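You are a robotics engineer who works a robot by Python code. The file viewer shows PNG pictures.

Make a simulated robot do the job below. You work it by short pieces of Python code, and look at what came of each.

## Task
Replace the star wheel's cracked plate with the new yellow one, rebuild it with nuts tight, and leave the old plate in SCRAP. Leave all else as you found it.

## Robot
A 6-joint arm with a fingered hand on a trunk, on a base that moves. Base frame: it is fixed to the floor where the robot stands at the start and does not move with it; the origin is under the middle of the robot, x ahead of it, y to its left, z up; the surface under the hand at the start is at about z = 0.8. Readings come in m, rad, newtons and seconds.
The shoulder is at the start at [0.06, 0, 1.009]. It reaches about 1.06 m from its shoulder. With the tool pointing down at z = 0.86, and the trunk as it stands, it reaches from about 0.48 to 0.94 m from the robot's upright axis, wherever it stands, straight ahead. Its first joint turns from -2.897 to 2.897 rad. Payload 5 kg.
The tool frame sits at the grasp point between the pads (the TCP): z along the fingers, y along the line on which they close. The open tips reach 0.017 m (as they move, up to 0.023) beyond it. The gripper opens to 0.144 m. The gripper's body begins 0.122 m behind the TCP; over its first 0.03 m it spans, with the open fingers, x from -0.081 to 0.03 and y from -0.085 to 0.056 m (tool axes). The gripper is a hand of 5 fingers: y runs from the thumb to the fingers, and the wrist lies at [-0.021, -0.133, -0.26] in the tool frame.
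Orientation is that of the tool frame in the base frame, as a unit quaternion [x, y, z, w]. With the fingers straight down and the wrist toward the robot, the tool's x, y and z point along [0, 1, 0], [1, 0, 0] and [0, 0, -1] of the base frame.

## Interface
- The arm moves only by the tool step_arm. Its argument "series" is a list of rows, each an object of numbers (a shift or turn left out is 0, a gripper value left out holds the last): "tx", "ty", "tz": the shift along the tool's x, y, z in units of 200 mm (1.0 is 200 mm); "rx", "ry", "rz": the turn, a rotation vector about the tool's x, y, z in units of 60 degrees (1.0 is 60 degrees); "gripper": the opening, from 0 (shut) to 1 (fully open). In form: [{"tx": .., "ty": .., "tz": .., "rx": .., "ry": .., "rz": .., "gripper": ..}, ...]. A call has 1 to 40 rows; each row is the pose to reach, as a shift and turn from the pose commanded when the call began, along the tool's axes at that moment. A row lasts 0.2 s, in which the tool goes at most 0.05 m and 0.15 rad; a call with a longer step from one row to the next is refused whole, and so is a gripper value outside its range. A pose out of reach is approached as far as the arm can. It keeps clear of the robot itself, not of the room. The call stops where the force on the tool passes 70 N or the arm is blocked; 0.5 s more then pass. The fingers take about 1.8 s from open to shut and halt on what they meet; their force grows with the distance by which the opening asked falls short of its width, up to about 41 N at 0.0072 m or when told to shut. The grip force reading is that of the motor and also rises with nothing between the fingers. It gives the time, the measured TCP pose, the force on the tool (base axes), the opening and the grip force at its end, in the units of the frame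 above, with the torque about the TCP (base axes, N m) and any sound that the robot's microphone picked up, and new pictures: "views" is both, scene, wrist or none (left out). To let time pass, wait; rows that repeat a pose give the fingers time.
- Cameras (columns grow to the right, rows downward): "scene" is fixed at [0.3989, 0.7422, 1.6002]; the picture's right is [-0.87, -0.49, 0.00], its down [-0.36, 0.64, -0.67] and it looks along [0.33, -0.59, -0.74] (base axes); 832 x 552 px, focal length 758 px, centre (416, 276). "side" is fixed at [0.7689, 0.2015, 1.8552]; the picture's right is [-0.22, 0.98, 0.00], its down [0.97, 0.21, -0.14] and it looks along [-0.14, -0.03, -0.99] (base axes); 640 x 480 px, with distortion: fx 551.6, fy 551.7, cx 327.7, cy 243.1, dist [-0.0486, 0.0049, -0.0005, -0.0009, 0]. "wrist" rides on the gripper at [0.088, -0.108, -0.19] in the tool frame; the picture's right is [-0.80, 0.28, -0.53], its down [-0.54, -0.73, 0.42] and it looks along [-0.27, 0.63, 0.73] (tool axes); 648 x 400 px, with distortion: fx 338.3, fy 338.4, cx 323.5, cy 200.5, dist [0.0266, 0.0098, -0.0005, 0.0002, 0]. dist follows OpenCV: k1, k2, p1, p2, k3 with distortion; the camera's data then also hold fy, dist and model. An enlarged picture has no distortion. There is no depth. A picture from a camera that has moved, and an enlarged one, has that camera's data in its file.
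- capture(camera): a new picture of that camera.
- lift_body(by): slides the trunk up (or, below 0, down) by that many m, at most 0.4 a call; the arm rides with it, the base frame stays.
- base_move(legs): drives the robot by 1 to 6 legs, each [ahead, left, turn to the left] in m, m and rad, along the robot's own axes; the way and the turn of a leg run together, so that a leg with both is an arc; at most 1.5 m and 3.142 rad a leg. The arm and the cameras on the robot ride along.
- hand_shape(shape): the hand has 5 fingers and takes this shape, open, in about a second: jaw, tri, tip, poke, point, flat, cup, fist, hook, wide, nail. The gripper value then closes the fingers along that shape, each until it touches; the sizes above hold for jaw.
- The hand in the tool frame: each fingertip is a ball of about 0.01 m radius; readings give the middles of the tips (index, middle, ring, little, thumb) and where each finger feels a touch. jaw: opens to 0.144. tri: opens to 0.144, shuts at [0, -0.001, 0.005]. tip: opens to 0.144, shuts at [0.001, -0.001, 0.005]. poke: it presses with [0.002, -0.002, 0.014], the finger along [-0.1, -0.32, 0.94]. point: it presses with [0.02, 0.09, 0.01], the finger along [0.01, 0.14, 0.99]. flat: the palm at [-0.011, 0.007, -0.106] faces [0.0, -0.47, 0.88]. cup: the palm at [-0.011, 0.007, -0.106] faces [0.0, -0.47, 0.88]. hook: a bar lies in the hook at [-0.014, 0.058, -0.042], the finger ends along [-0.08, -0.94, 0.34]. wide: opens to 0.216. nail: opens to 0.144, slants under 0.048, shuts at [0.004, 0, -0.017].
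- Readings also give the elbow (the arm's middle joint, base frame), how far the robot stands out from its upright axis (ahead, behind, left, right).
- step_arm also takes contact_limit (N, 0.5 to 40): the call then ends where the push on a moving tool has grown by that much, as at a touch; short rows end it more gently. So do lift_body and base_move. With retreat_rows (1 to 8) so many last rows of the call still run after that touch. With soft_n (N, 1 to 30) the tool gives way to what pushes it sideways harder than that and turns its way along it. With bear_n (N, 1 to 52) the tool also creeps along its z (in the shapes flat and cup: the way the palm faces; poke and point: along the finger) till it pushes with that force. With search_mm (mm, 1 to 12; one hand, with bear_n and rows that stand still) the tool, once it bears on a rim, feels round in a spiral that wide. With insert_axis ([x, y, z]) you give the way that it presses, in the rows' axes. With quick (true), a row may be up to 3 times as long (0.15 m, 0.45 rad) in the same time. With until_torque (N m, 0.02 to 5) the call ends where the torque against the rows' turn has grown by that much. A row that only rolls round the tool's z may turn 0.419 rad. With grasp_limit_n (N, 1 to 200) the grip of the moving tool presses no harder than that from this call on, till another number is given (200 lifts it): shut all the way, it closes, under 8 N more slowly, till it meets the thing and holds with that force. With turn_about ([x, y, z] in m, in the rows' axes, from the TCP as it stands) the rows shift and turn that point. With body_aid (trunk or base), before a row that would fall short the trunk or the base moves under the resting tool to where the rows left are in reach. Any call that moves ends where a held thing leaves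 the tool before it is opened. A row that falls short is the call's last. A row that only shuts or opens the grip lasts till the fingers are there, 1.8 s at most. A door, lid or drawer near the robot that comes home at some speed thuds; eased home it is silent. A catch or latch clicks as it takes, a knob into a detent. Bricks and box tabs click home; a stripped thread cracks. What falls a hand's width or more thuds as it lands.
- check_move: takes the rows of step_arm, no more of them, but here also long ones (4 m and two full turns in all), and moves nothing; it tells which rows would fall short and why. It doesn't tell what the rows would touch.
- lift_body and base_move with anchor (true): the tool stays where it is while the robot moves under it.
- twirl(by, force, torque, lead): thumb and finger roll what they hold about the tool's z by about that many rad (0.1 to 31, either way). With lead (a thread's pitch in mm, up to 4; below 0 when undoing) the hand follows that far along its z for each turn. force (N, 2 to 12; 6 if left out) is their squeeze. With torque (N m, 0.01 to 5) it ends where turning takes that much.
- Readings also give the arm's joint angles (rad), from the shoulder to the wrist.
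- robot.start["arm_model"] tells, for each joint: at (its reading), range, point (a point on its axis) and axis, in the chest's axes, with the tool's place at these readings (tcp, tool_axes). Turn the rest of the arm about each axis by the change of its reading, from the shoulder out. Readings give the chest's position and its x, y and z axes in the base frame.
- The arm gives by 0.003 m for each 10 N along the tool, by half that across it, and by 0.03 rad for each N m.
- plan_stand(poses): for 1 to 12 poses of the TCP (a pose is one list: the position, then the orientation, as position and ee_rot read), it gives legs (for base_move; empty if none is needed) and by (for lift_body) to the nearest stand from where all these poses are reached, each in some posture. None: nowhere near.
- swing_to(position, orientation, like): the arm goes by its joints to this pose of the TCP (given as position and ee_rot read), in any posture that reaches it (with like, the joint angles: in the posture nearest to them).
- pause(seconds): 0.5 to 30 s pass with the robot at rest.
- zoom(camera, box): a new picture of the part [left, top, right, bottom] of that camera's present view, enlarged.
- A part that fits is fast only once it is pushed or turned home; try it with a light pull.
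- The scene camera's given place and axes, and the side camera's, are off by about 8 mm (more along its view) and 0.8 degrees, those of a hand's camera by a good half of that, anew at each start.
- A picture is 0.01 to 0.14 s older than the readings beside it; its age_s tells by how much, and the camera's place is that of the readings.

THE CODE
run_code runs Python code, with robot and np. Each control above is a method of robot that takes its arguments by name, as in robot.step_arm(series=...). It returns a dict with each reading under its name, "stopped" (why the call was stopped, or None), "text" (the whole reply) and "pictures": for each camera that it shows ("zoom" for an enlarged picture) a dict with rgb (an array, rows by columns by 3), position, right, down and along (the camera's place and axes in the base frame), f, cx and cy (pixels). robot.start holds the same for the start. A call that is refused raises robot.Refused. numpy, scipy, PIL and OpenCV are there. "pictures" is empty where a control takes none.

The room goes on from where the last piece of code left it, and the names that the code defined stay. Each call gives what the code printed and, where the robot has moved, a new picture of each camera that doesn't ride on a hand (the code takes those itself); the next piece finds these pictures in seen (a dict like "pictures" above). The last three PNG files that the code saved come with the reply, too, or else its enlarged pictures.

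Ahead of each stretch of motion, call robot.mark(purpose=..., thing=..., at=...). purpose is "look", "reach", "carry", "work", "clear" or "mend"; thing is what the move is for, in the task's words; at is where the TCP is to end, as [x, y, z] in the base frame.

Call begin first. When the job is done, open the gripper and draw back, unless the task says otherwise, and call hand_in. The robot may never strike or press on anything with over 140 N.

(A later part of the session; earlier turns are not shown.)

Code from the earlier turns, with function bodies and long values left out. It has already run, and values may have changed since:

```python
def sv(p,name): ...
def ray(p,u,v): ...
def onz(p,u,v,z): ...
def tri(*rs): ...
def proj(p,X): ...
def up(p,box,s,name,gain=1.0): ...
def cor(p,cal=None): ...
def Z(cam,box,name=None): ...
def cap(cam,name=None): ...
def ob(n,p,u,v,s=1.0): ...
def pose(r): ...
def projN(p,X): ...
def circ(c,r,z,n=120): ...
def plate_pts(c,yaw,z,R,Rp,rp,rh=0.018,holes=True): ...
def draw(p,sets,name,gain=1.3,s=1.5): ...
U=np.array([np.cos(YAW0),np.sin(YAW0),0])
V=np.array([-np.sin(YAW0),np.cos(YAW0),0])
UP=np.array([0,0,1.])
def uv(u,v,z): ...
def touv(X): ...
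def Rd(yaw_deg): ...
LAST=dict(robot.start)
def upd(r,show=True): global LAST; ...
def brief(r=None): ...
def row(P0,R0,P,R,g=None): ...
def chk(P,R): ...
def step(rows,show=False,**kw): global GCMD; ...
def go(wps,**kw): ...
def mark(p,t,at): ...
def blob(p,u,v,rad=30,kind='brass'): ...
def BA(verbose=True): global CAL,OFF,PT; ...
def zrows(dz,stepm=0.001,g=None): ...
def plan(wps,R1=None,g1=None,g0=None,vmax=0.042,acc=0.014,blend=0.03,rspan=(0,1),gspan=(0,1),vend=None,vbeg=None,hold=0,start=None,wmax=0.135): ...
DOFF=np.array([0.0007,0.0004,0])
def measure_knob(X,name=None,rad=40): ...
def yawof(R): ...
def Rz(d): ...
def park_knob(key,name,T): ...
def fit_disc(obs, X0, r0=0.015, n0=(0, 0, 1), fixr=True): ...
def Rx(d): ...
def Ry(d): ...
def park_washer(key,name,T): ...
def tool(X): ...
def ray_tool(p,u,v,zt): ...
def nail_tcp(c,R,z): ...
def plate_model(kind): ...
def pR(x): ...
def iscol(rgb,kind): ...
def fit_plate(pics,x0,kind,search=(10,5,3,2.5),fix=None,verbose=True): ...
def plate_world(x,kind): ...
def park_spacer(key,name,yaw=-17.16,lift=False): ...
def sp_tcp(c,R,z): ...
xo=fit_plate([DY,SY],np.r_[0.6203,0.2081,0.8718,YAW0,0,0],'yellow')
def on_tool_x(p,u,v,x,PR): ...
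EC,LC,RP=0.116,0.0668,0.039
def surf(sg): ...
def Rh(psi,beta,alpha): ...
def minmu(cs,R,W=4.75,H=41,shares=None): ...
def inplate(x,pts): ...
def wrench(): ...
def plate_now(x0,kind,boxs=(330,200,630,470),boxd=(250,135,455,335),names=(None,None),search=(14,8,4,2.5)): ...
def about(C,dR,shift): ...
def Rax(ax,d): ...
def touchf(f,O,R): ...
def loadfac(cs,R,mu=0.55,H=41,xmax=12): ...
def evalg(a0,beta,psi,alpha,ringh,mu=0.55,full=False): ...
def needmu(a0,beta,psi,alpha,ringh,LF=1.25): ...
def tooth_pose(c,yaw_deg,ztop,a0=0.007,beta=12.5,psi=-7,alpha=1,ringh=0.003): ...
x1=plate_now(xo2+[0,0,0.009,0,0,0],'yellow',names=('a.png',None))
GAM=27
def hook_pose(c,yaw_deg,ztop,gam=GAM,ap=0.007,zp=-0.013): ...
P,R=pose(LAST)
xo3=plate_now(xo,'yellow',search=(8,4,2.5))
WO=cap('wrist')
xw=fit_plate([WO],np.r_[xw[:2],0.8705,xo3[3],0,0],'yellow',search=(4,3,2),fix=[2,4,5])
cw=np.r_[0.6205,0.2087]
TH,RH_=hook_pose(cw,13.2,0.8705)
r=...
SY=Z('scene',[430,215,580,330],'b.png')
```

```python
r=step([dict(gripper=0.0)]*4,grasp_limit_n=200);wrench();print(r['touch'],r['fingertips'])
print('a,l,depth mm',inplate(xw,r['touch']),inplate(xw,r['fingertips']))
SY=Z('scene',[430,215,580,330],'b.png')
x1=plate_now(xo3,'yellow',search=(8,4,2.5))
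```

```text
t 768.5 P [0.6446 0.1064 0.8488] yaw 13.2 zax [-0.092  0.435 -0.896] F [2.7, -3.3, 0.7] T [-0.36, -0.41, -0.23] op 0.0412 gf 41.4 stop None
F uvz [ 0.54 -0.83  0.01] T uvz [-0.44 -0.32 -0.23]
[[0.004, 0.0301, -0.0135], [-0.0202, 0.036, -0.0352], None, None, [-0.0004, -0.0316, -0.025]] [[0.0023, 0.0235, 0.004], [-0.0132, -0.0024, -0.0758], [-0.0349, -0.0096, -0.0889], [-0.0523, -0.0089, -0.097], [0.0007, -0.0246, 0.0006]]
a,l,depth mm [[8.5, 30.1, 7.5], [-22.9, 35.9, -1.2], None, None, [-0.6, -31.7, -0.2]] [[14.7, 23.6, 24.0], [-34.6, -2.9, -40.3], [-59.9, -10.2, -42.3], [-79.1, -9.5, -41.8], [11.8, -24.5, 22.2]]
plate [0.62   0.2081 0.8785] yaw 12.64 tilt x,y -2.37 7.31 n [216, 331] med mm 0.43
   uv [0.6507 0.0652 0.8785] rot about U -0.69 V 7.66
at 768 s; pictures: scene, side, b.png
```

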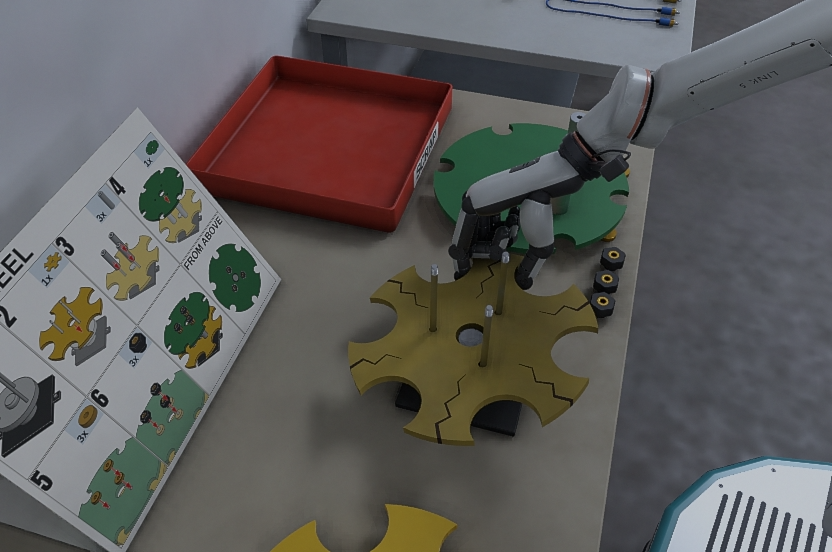

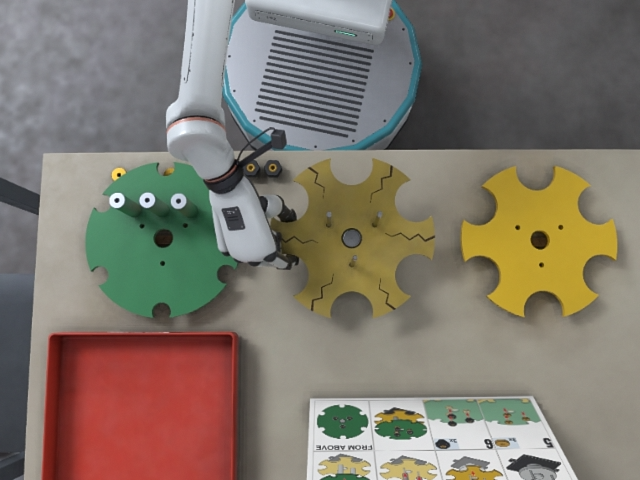

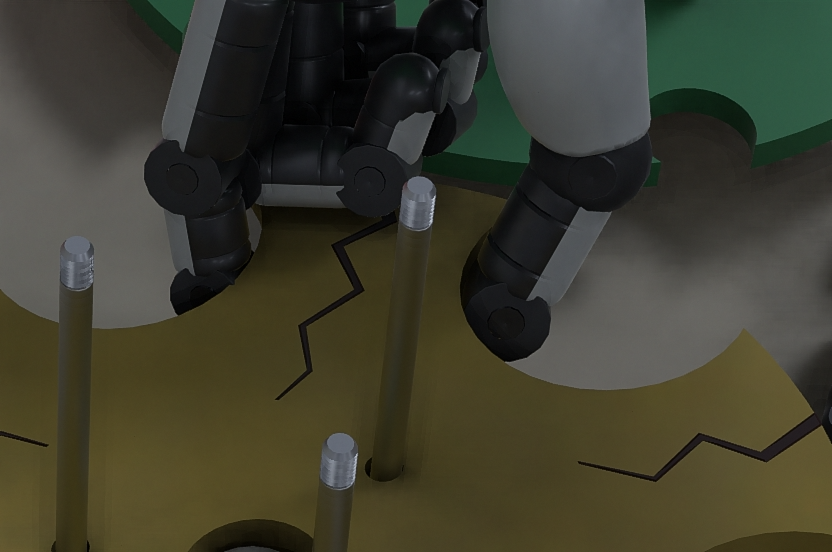

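```python
mark('carry','cracked plate',uv(0.915,-0.395,0.82))
T,R1=about(np.r_[cw,0.873],Rz(-0.6)@Rax(V,-10),UP*0.006)
r=go([T],R1=R1,vmax=0.0012,acc=0.001,hold=3);wrench();print(r['touch'],r['fingertips'])
x1=plate_now(np.r_[x1[:2],0.883,x1[3],0,0],'yellow',names=('a.png',None),search=(22,14,8,4,2.5))
SY=Z('scene',[430,205,580,320],'b.png')
```

```text
t 770.6 P [0.6461 0.1088 0.8525] yaw 12.5 zax [ 0.054  0.464 -0.884] F [2.9, -1.5, -5.4] T [-0.48, -0.13, -0.1] op 0.0408 gf 40.9 stop None
F uvz [ 2.03 -1.7  -5.27] T uvz [-0.5  -0.02 -0.1 ]
[[0.0056, 0.0302, -0.012], [-0.0216, 0.0365, -0.0335], None, None, [0.001, -0.0304, -0.0256]] [[0.0015, 0.0235, 0.0039], [-0.0126, 0.0001, -0.0785], [-0.0367, -0.0057, -0.093], [-0.0522, -0.0085, -0.1007], [0.001, -0.0237, 0.001]]
plate [0.6202 0.2077 0.8862] yaw 12.13 tilt x,y 1.55 0.34 n [303, 331] med mm 0.47
   uv [0.6509 0.0647 0.8862] rot about U 1.59 V -0.01
at 771 s; pictures: scene, side, a.png, b.png
```

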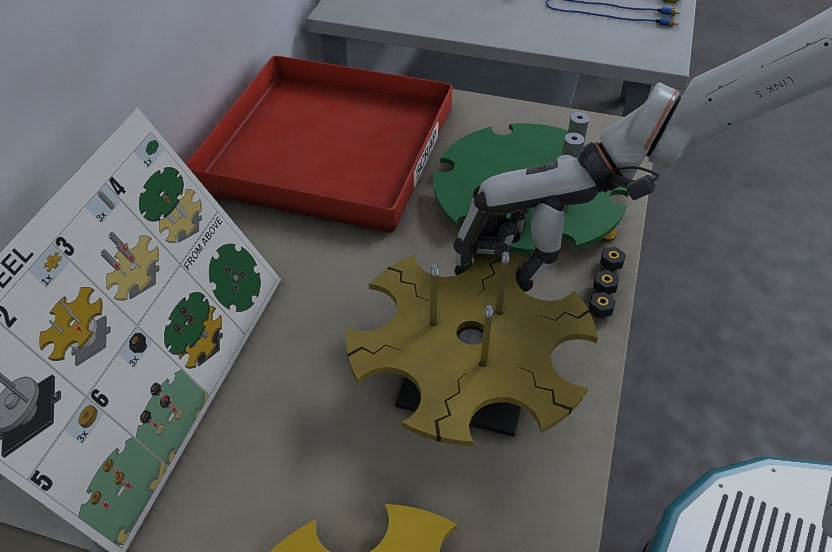

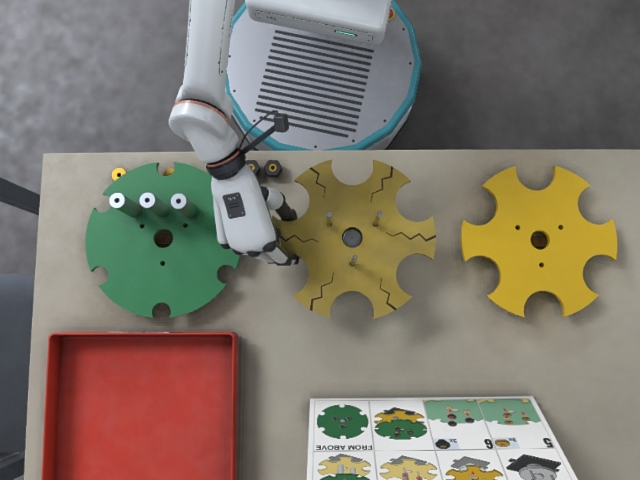

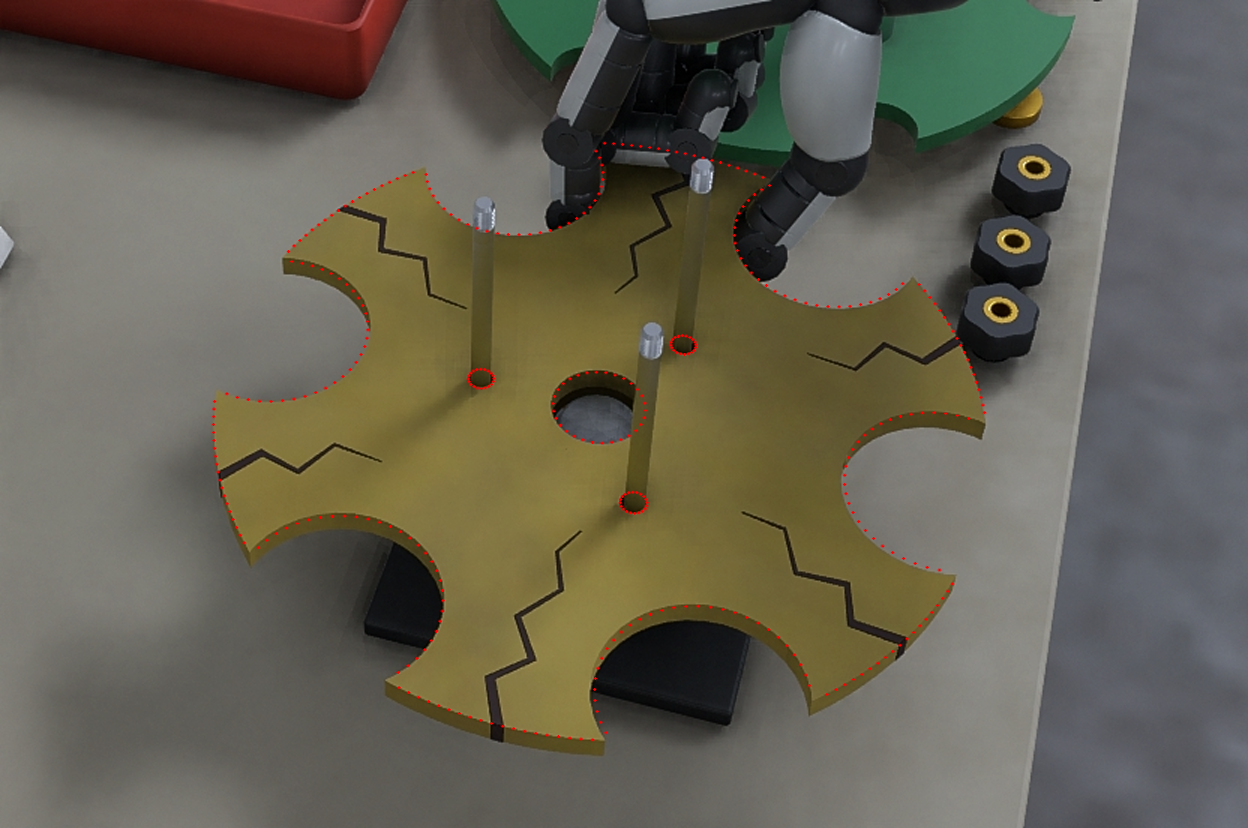

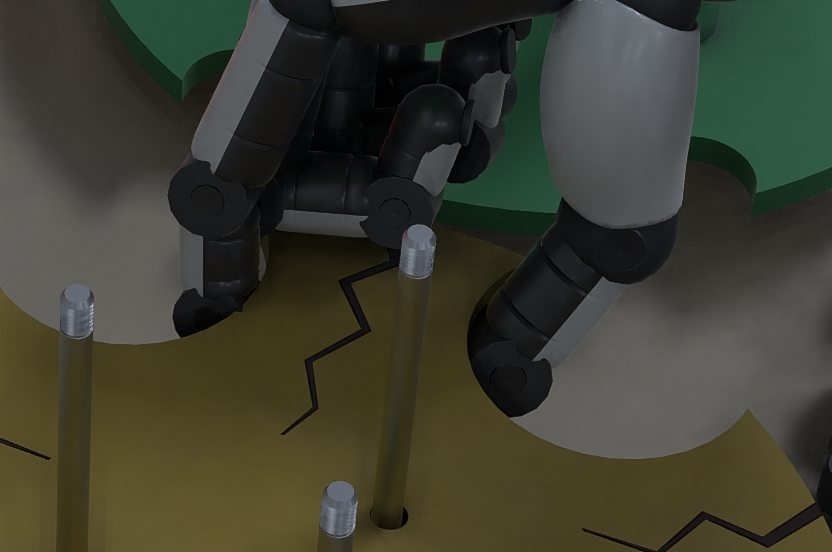

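```python
P,R=pose(LAST)
r=go([P+0.0009*U-0.0006*V+UP*0.008,P+0.0009*U-0.0006*V+UP*0.05],blend=0.004,vmax=0.007,acc=0.003,hold=2);wrench();print(r['touch'])
x1=plate_now(x1+[0,0,0.05,0,0,0],'yellow',boxs=(330,175,630,445),names=('a.png',None))
```

```text
t 772.9 P [0.6483 0.1087 0.9064] yaw 12.5 zax [ 0.05   0.479 -0.876] F [-0.4, 0.2, -4.7] T [-0.47, -0.12, 0.05] op 0.0408 gf 41.1 stop None
F uvz [-0.07  0.33 -4.49] T uvz [-0.48 -0.01  0.05]
[[0.0041, 0.03, -0.0127], [-0.0206, 0.0371, -0.0331], None, None, [0.0013, -0.0302, -0.026]]
plate [0.62   0.2074 0.9404] yaw 12.50 tilt x,y 2.46 0.84 n [302, 320] med mm 0.48
   uv [0.6505 0.0645 0.9404] rot about U 2.59 V 0.27
at 773 s; pictures: scene, side, a.png
```

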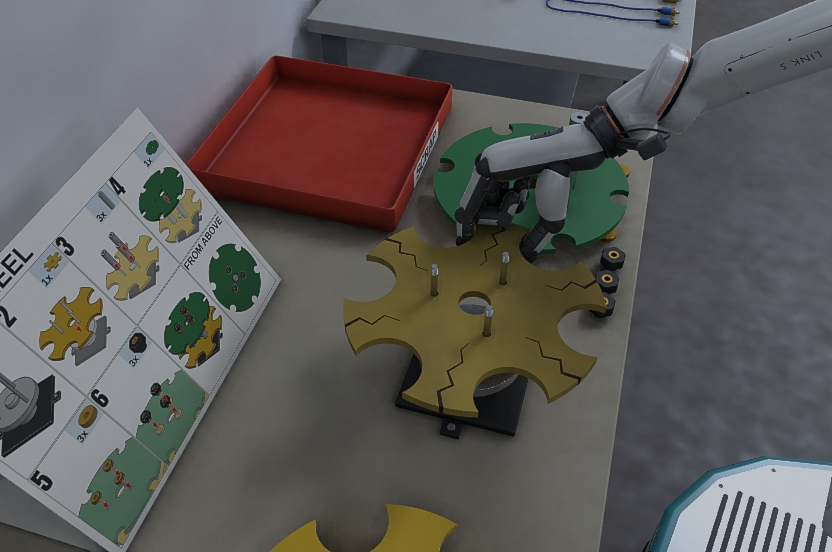

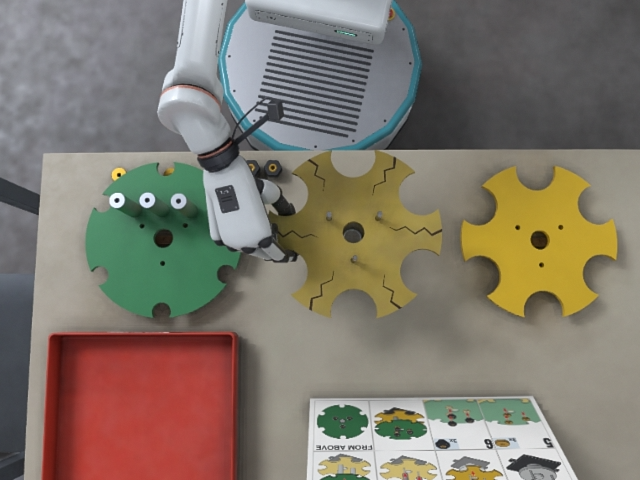

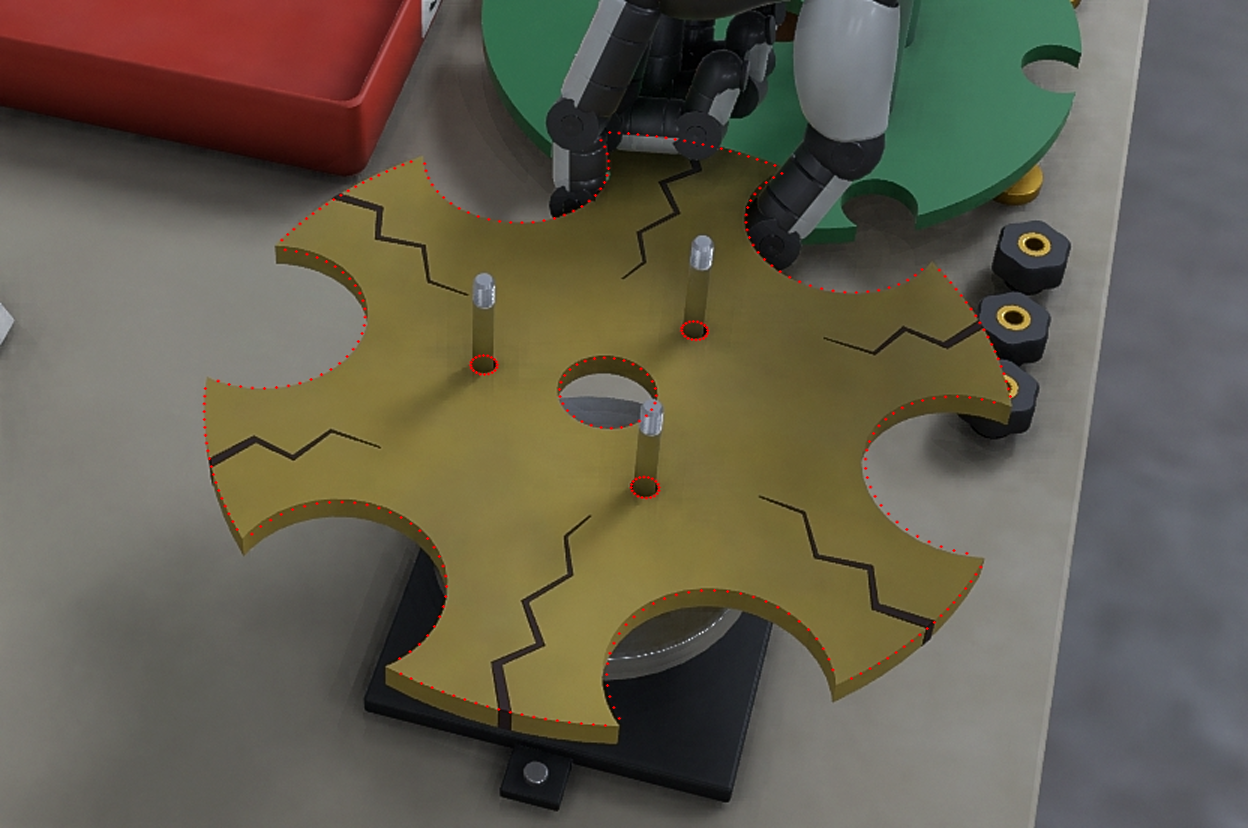

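```python
T,R1=about(x1[:3]+DOFF,Rax(U,-1.5),UP*0.085)
r=go([T],R1=R1,vmax=0.011,acc=0.004,hold=1);wrench();print(r['touch'])
x1=plate_now(x1+[0,0,0.085,0,-0.025,0],'yellow',boxs=(330,130,630,400),boxd=(240,120,465,335),names=('a.png',None))
TRAY=(PT['t1']+PT['t2'])/2;print(touv(TRAY),touv(PT['t0']),touv(PT['t1']),touv(PT['t2']))
P,R=pose(LAST);PREL=(R.T@(x1[:3]-P),R.T@pR(x1))
def hand_for(c,Rp,REL):
    R=Rp@REL[1].T;return np.array(c)-R@REL[0],R
for yw in (-45,-35):
    Rp=Rz(12.84+yw)@Rx(-9)
    T,R1=hand_for(np.r_[TRAY[:2],0.842],Rp,PREL);print(T.round(3),touv(T),chk(T,R1));print(chk(T+UP*0.16,R1)[:150])
ST=Z('scene',[170,40,470,240],'b.png')
```

```text
t 775.5 P [0.6471 0.1069 0.9939] yaw 12.7 zax [ 0.056  0.462 -0.885] F [0.8, -0.1, -5.2] T [-0.48, -0.16, 0.04] op 0.0408 gf 41.0 stop None
F uvz [ 0.76 -0.28 -5.2 ] T uvz [-0.5  -0.05  0.04]
[[0.0023, 0.0291, -0.0126], [-0.0204, 0.0361, -0.0341], None, None, [0.0012, -0.0304, -0.0262]]
plate [0.62   0.2067 1.0263] yaw 11.88 tilt x,y 1.54 0.49 n [334, 321] med mm 0.47
   uv [0.6504 0.0637 1.0263] rot about U 1.61 V 0.14
[ 0.9883 -0.3192  0.8526] [ 0.8216 -0.4892  0.8527] [ 0.8201 -0.1512  0.8526] [ 1.1565 -0.4873  0.8526]
[ 0.982 -0.186  0.829] [ 0.9166 -0.3995  0.8291] every row is in reach
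fingertips at the last pose, as now bent (base frame): [[1.004, -0.194, 0.832], [0.956, -0.206, 0.903], [0.937, -0.227, 0.909], [0.926, -0.242, 0.912], [0.964, -0.172, 0.826]]
would fall short: row 1 (row 1: the arm is stretched; short by 0.007 m and 0.017 rad; the last pose is in reach with the trunk moved by 0.05 m; with b
[ 1.    -0.193  0.829] [ 0.9317 -0.4107  0.8291] would fall short: row 1 (row 1: the arm is stretched; short by 0.014 m and 0.017 rad; no clear posture reaches the last pose from here; it does with the base 0.1 m ahead and 0.0 to the left; it does with the tool turned by [-0.14, -0.489, -0.14] rad about the base axes; with body_aid the robot looks for a place from which the rows are in reach)
fingertips at the last pose, as now bent (base frame): [[1.022, -0.198, 0.832], [0.977, -0.218, 0.903], [0.962, -0.242, 0.909], [0.954, -0.258, 0.912], [0.979, -0.183, 0.826]]
would fall short: row 1 (row 1: the arm is stretched; short by 0.045 m and 0.052 rad; no clear posture reaches the last pose from here; it does with t
at 775 s; pictures: scene, side, a.png, b.png
```

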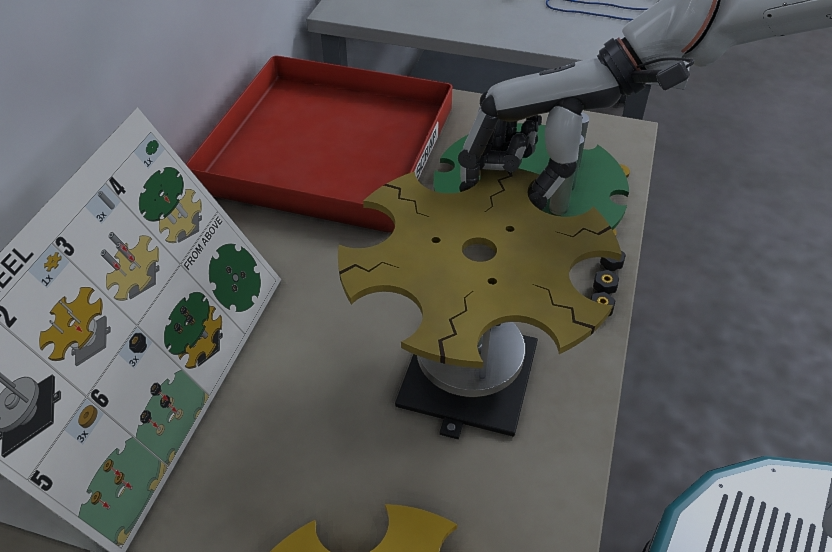

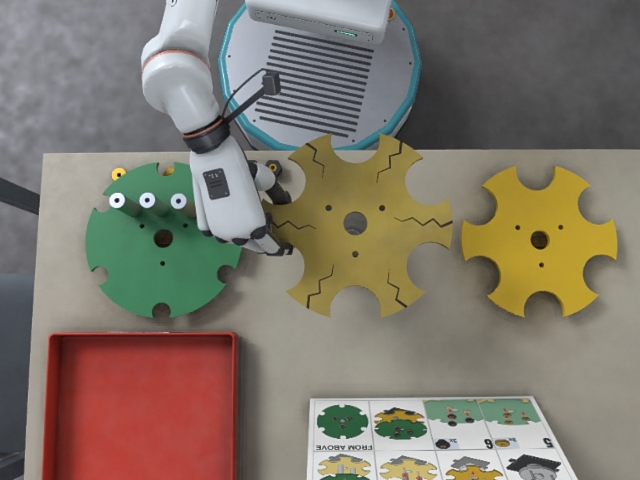

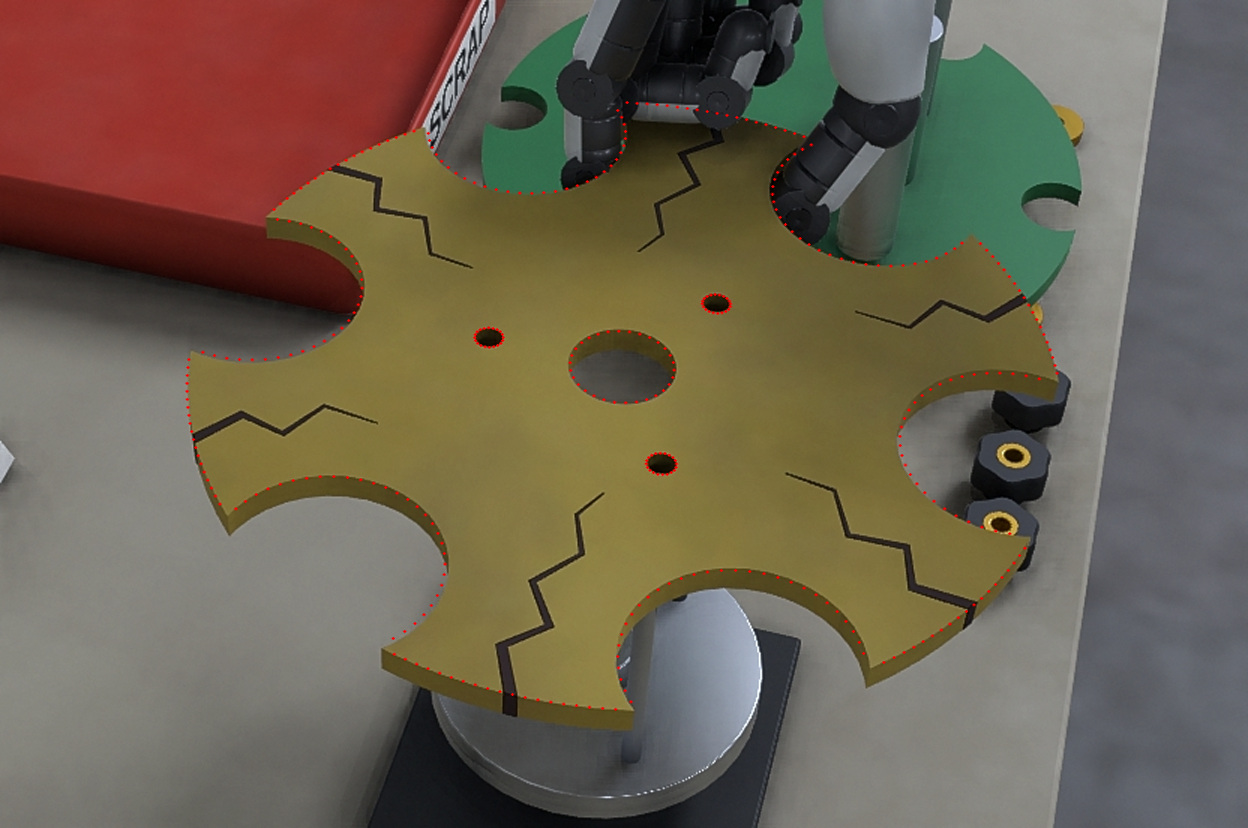

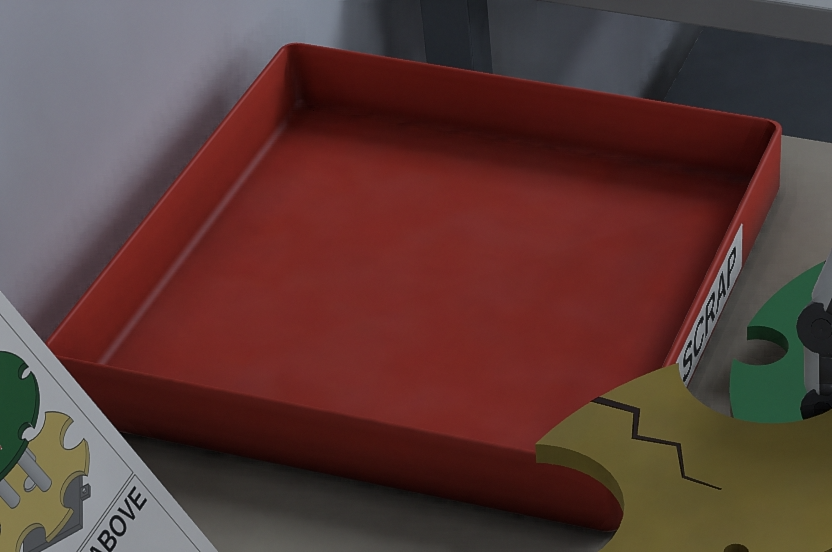

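```python
Rp=Rz(12.84-55)@Rx(-9)
TT,RT=hand_for(np.r_[TRAY[:2],0.897],Rp,PREL)
mark('carry','cracked plate',TT-UP*0.06)
P,R=pose(LAST)
wps=[TT+UP*0.095-0.012*U+0.012*V,TT]
rows=plan(wps,R1=RT,blend=0.07,vmax=0.028,acc=0.006,rspan=(0.0,0.8),hold=1);print(len(rows),robot.check_move(series=rows)['text'][:200])
r=step(rows);wrench();print(r['touch'],r['joint angles'])
ST=Z('scene',[170,20,470,240]);DT=Z('side',[20,290,270,480])
P,R=pose(LAST);Rq=R@PREL[1];c=P+R@PREL[0]
zv=Rq[:,2];x0=np.r_[c,np.arctan2(Rq[1,0],Rq[0,0]),-zv[1],zv[0]]
xt=fit_plate([ST,DT],x0,'yellow',search=(14,8,4,2.5));print(touv(xt[:3]),touv(c))
draw(ST,[plate_world(xt,'yellow')],'a.png');draw(DT,[plate_world(xt,'yellow')],'b.png',1.0)
```

```text
23 every row is in reach
fingertips at the last pose, as now bent (base frame): [[0.986, -0.187, 0.887], [0.937, -0.191, 0.958], [0.915, -0.207, 0.964], [0.901, -0.22, 0.967], [0.95, -0.158, 0.881]]
t 781.2 P [ 0.9684 -0.1744  0.8868] yaw -39.3 zax [ 0.292  0.099 -0.951] F [0.4, -0.2, -4.9] T [-0.4, 0.28, 0.01] op 0.041 gf 41.0 stop None
F uvz [ 0.35 -0.28 -4.9 ] T uvz [-0.33  0.36  0.01]
[[0.003, 0.0287, -0.0141], [-0.0206, 0.0367, -0.0339], None, None, [0.0014, -0.031, -0.0277]] [0.185, 1.004, 0.0, 0.805, -0.49, 0.597, 0.641]
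plate [ 1.0331 -0.0912  0.9014] yaw -40.86 tilt x,y -6.13 5.96 n [309, 236] med mm 0.42
[ 0.987  -0.3185  0.9014] [ 0.9898 -0.3184  0.8996]
at 781 s; pictures: scene, side, a.png, b.png
```

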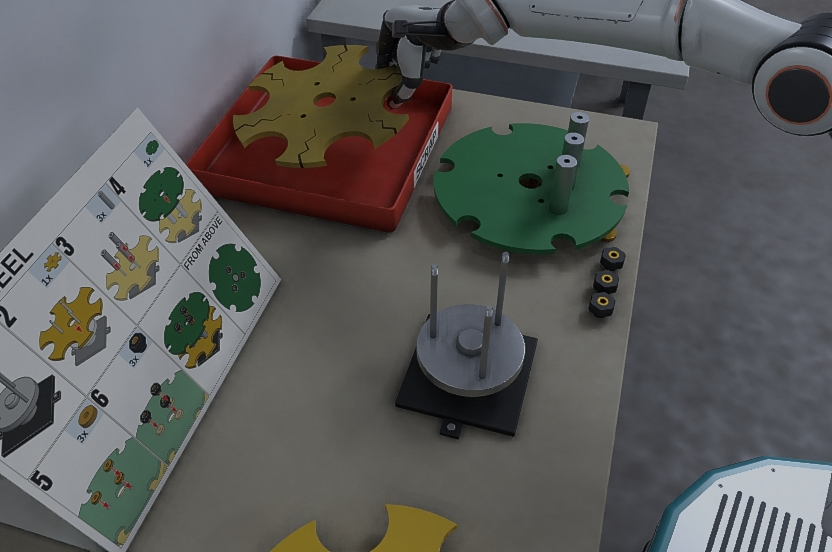

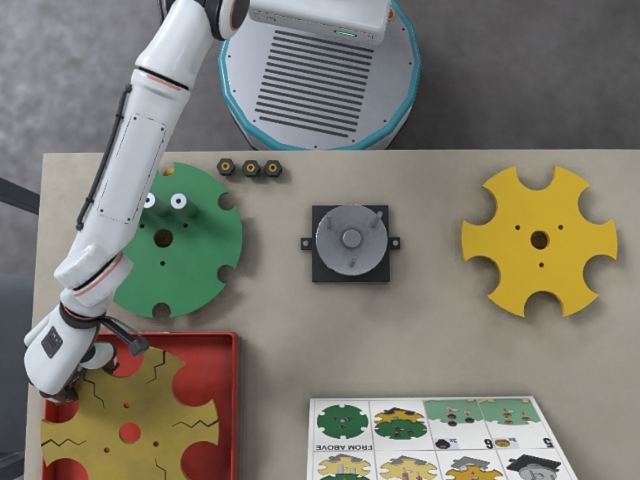

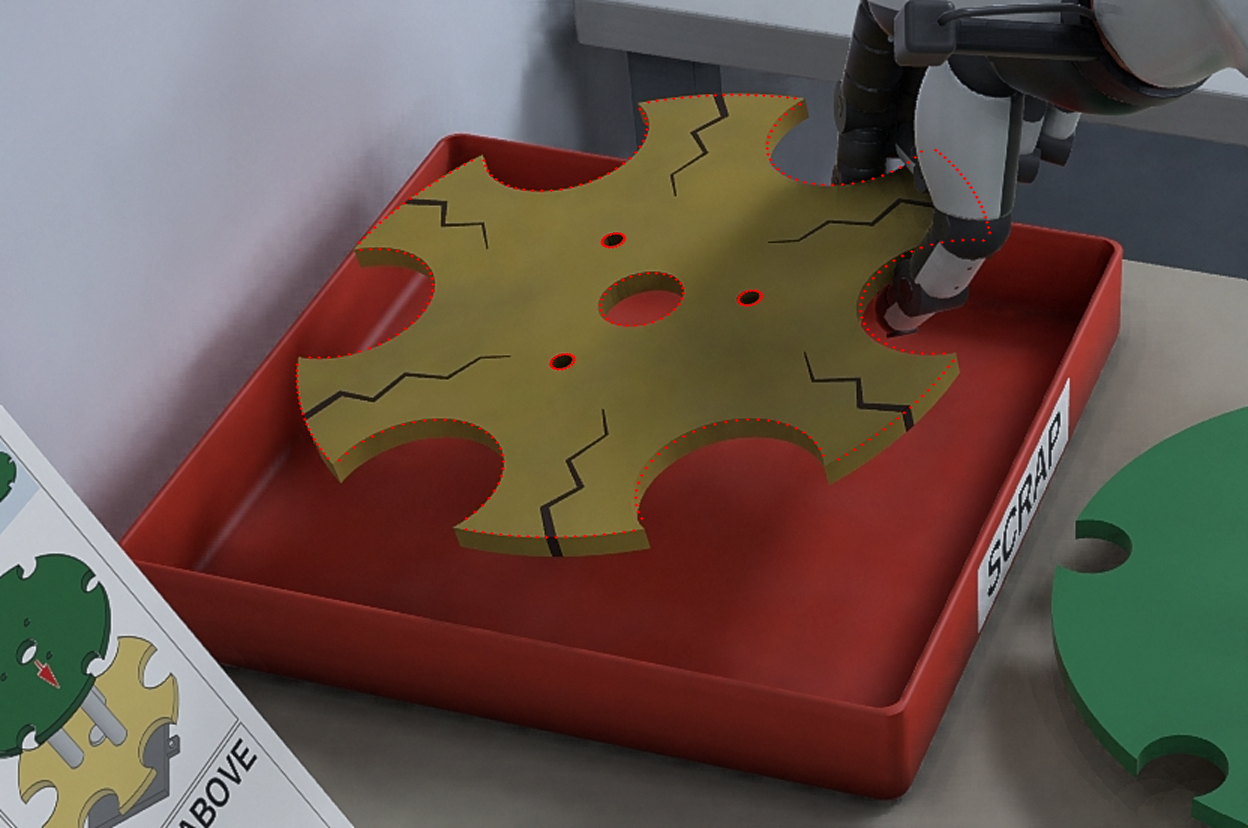

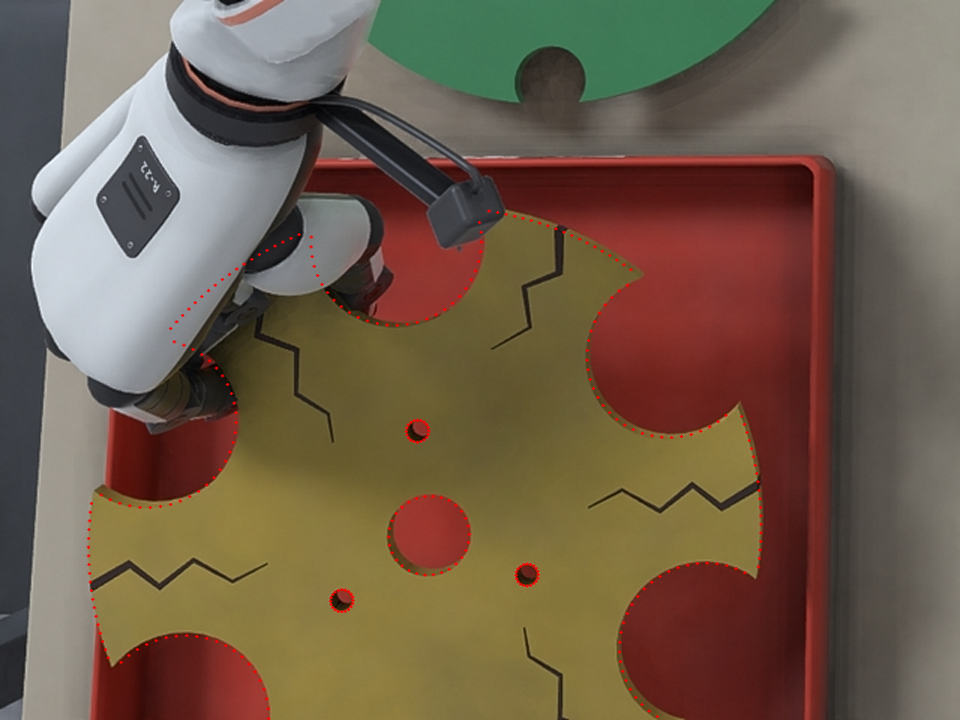

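```python
import inspect
print(pose(LAST))
print(PREL)
from PIL import Image
for c in ('scene','side','wrist'):
    r=robot.capture(camera=c)
    Image.fromarray(r['pictures'][c]['rgb']).save(f'/tmp/now_{c}.png')
```

```text
(array([ 0.9684, -0.1744,  0.8868]), array([[ 0.57716566,  0.76245879,  0.29246605],
       [ 0.77485312, -0.62439403,  0.09866481],
       [ 0.25784191,  0.16967229, -0.95117236]]))
(array([0.10719778, 0.00115776, 0.01584752]), array([[-0.08961939,  0.9094944 ,  0.40594126],
       [ 0.98430698,  0.01867057,  0.17547417],
       [ 0.15201362,  0.4152967 , -0.89689493]]))
at 781 s; pictures: now_scene.png, now_side.png, now_wrist.png
```

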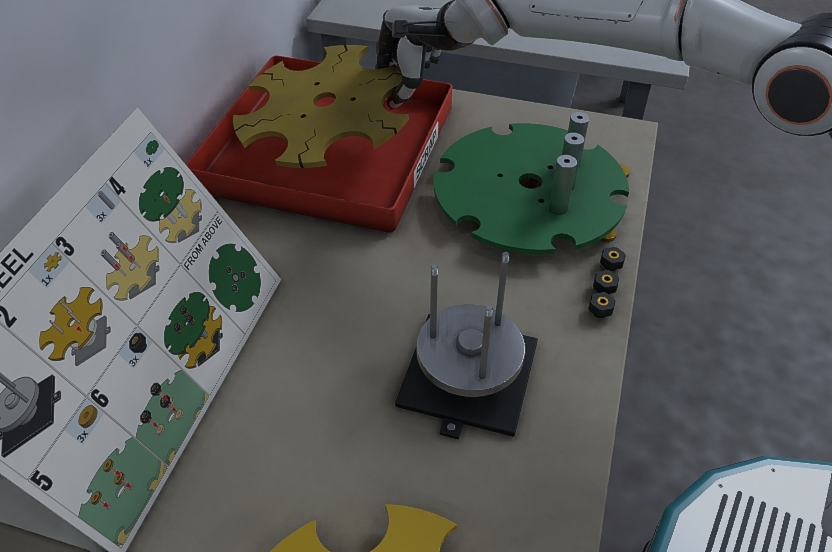

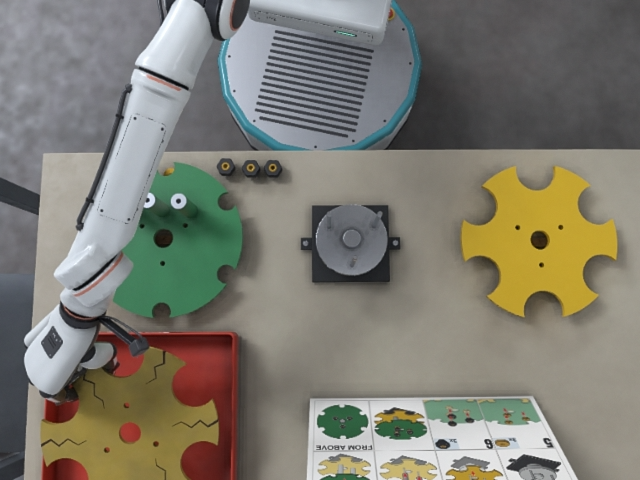

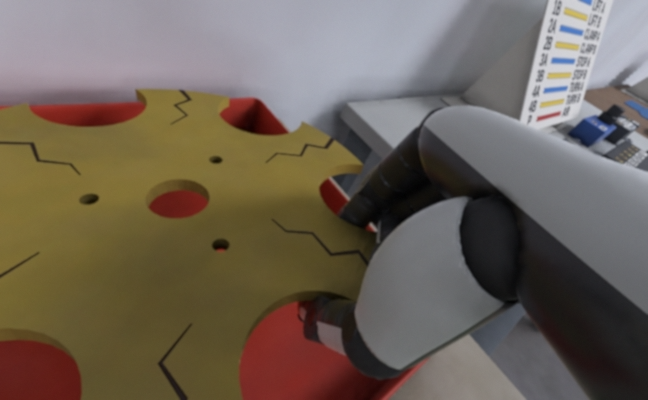

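```python
P,R=pose(LAST)
mark('carry','cracked plate',[P[0],P[1],0.824])
r=go([[P[0],P[1],0.824]],vmax=0.012,acc=0.004,vend=(0.02,0.003),contact_limit=8)
print(r['text'])
a=Z('scene',(180,20,480,240),'a');b=Z('side',(10,300,250,480),'b');w=cap('wrist','w')
```

```text
t 784.8 P [ 0.9679 -0.1744  0.8248] yaw -39.2 zax [ 0.298  0.095 -0.95 ] F [1.1, 0.3, -3.2] T [-0.4, 0.34, 0.01] op 0.0413 gf 41.3 stop None
clock: 784.8
position: [0.9679, -0.1744, 0.8248]
ee_rot: [0.887, 0.434, 0.157, 0.023]
ft_force: [1.1, 0.3, -3.2]
wrist_torque: [-0.4, 0.34, 0.01]
opening: 0.0413
grip_force: 41.3
shape: tip
fingertips: [[0.0005, 0.0212, 0.0035], [-0.0126, -0.0013, -0.0801], [-0.0367, -0.0057, -0.093], [-0.0522, -0.0085, -0.1007], [-0.0002, -0.0251, 0.0017]]
touch: [[0.0024, 0.0289, -0.0139], [-0.0209, 0.0359, -0.0333], -, -, [0.0004, -0.0311, -0.0259]]
joint angles: [0.183, 1.061, 0.0, 0.859, -0.55, 0.469, 0.773]
elbow: [0.3837, -0.0601, 1.1465]
joints allow a turn about the tool's z of: [0.524, -0.175]
trunk travel left (down, up): [-0.418, 0.172]
robot x, y, heading: [-0.0038, 0.0039, 0.002]
stands out: [1.014, 0.319, 0.319, 0.319]
chest position: [0.002, 0.0007, 1.0084]
chest axes: [[1.0, 0.0, -0.0023], [0.0, 1.0, 0.0001], [0.0023, -0.0001, 1.0]]
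Traceback (most recent call last):
  File "code88", line 5, in <module>
    a=Z('scene',(180,20,480,240),'a');b=Z('side',(10,300,250,480),'b');w=cap('wrist','w')
  File "code9", line 16, in Z
    if name: sv(p,name)
             ~~^^^^^^^^
  File "code1", line 9, in sv
    Image.fromarray(np.asarray(p['rgb']).astype(np.uint8)).save(name)
    ~~~~~~~~~~~~~~~~~~~~~~~~~~~~~~~~~~~~~~~~~~~~~~~~~~~~~~~~~~~^^^^^^
ValueError: unknown file extension:
at 785 s; pictures: scene, side, 365_zoom.png
```

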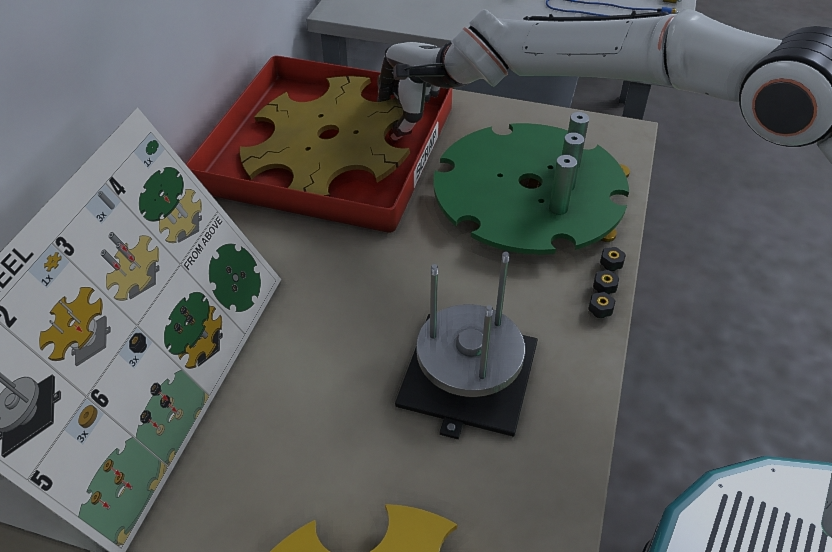

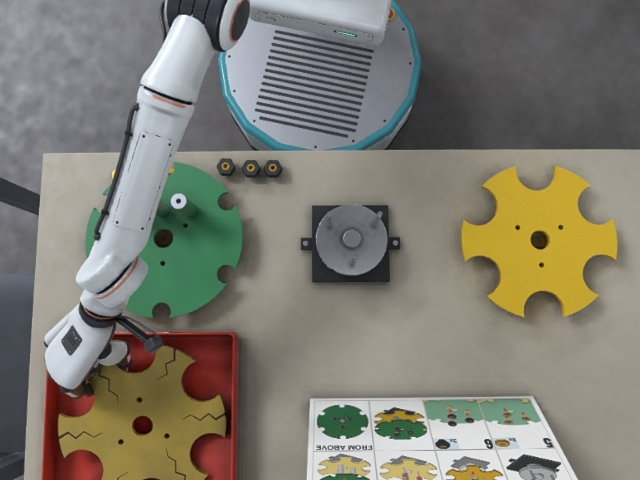

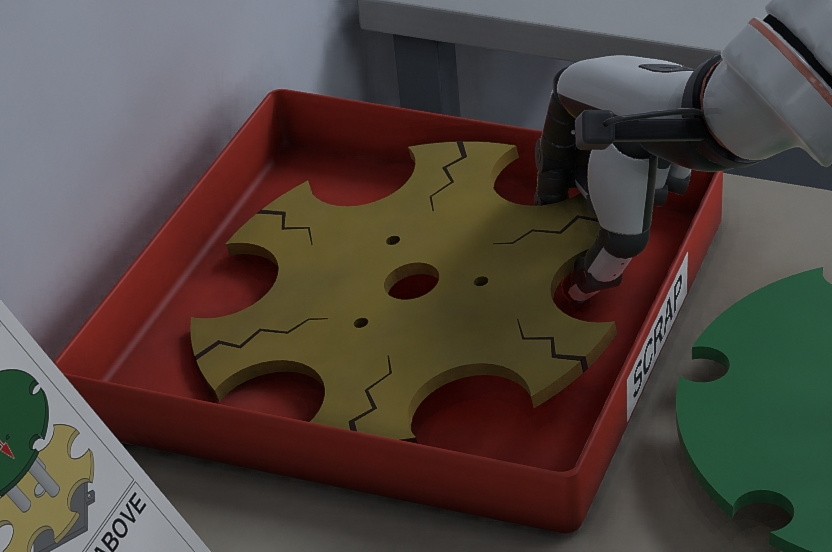

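```python
P,R=pose(LAST)
mark('clear','cracked plate',P+UP*0.003)
gs=[0.26,0.29,0.315,0.34,0.365,0.39,0.415,0.44,0.465,0.49]
rows=[row(P,R,P+UP*0.003*max(0,i-4)/5,R,g) for i,g in enumerate(gs)]
r=step(rows+[rows[-1]],show=True)
a=Z('scene',(180,20,480,240),'a.png');b=Z('side',(10,300,250,480),'b.png');w=cap('wrist','w.png')
```

```text
clock: 788.1
position: [0.9684, -0.1738, 0.8309]
ee_rot: [0.887, 0.434, 0.156, 0.02]
ft_force: [0.9, 0.1, 6.2]
wrist_torque: [0.22, 0.27, -0.03]
opening: 0.0752
grip_force: 0.0
shape: tip
fingertips: [[-0.0003, 0.0447, 0.0049], [-0.0138, -0.0054, -0.0668], [-0.0346, -0.0102, -0.078], [-0.0519, -0.0125, -0.0878], [-0.0002, -0.0521, 0.0047]]
touch: [-, -, -, -, [-0.0082, -0.0557, 0.016]]
joint angles: [0.185, 1.063, 0.0, 0.838, -0.525, 0.496, 0.737]
elbow: [0.3837, -0.0601, 1.1465]
joints allow a turn about the tool's z of: [0.524, -0.175]
trunk travel left (down, up): [-0.418, 0.172]
robot x, y, heading: [-0.0038, 0.0039, 0.002]
stands out: [1.024, 0.319, 0.319, 0.319]
chest position: [0.001, -0.0007, 1.0081]
chest axes: [[1.0, 0.0001, -0.0016], [-0.0001, 1.0, 0.0], [0.0016, 0.0, 1.0]]
at 788 s; pictures: scene, side, a.png, b.png, w.png
```

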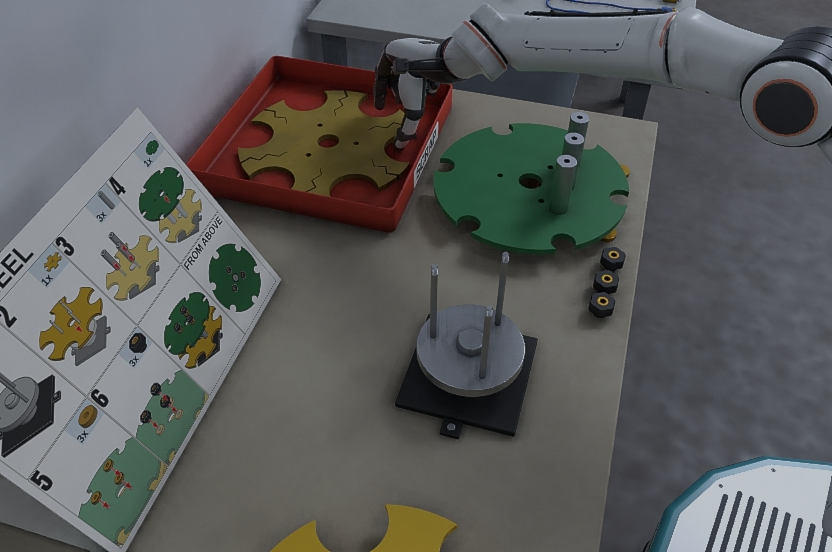

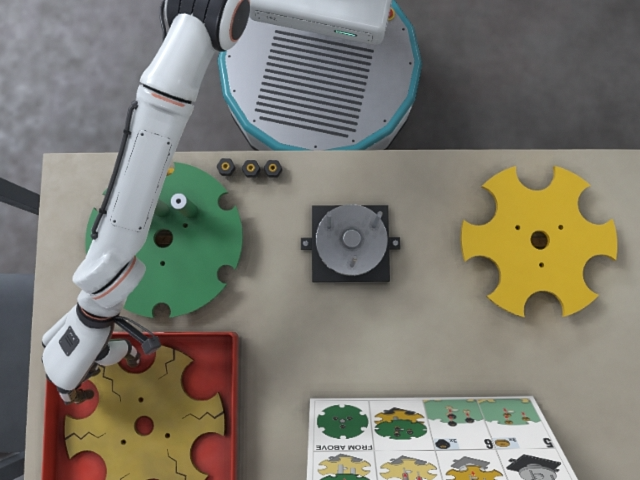

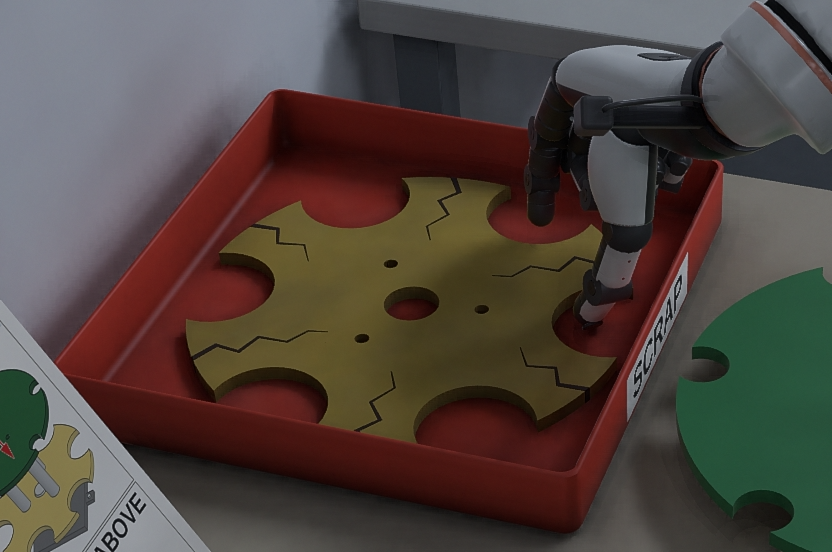

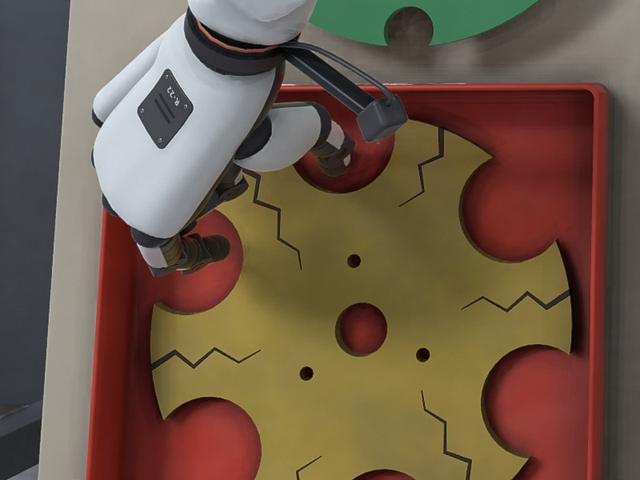

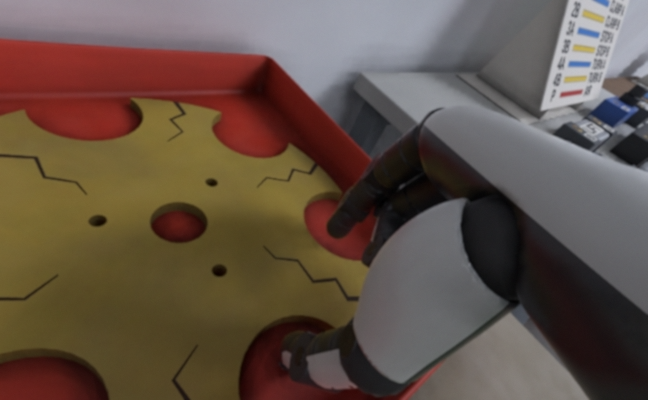

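```python
b=Z('side',(440,155,640,325),'b.png')
a=Z('scene',(250,400,480,552),'a.png')
x=fit_plate([b],[0.5405,0.559,0.8355,np.radians(12.8),0,0],'yellow',search=(14,8,4,2.5),fix=(2,4,5)) if False else None
print(PT.keys() if hasattr(PT,'keys') else PT)
```

```text
dict_keys(['kA', 'kB', 'kC', 'gh', 'tc', 'r0', 'r1', 'r2', 'r3', 'r4', 'r5', 'r6', 'r7', 'r8', 'r9', 'y0', 'y1', 'y2', 't0', 't1', 't2', 'l0', 'l1', 'l2', 'l3', 's0', 'i0', 'th0', 'm0', 'rg0', 'i1', 'th1'])
at 788 s; pictures: b.png, a.png
```

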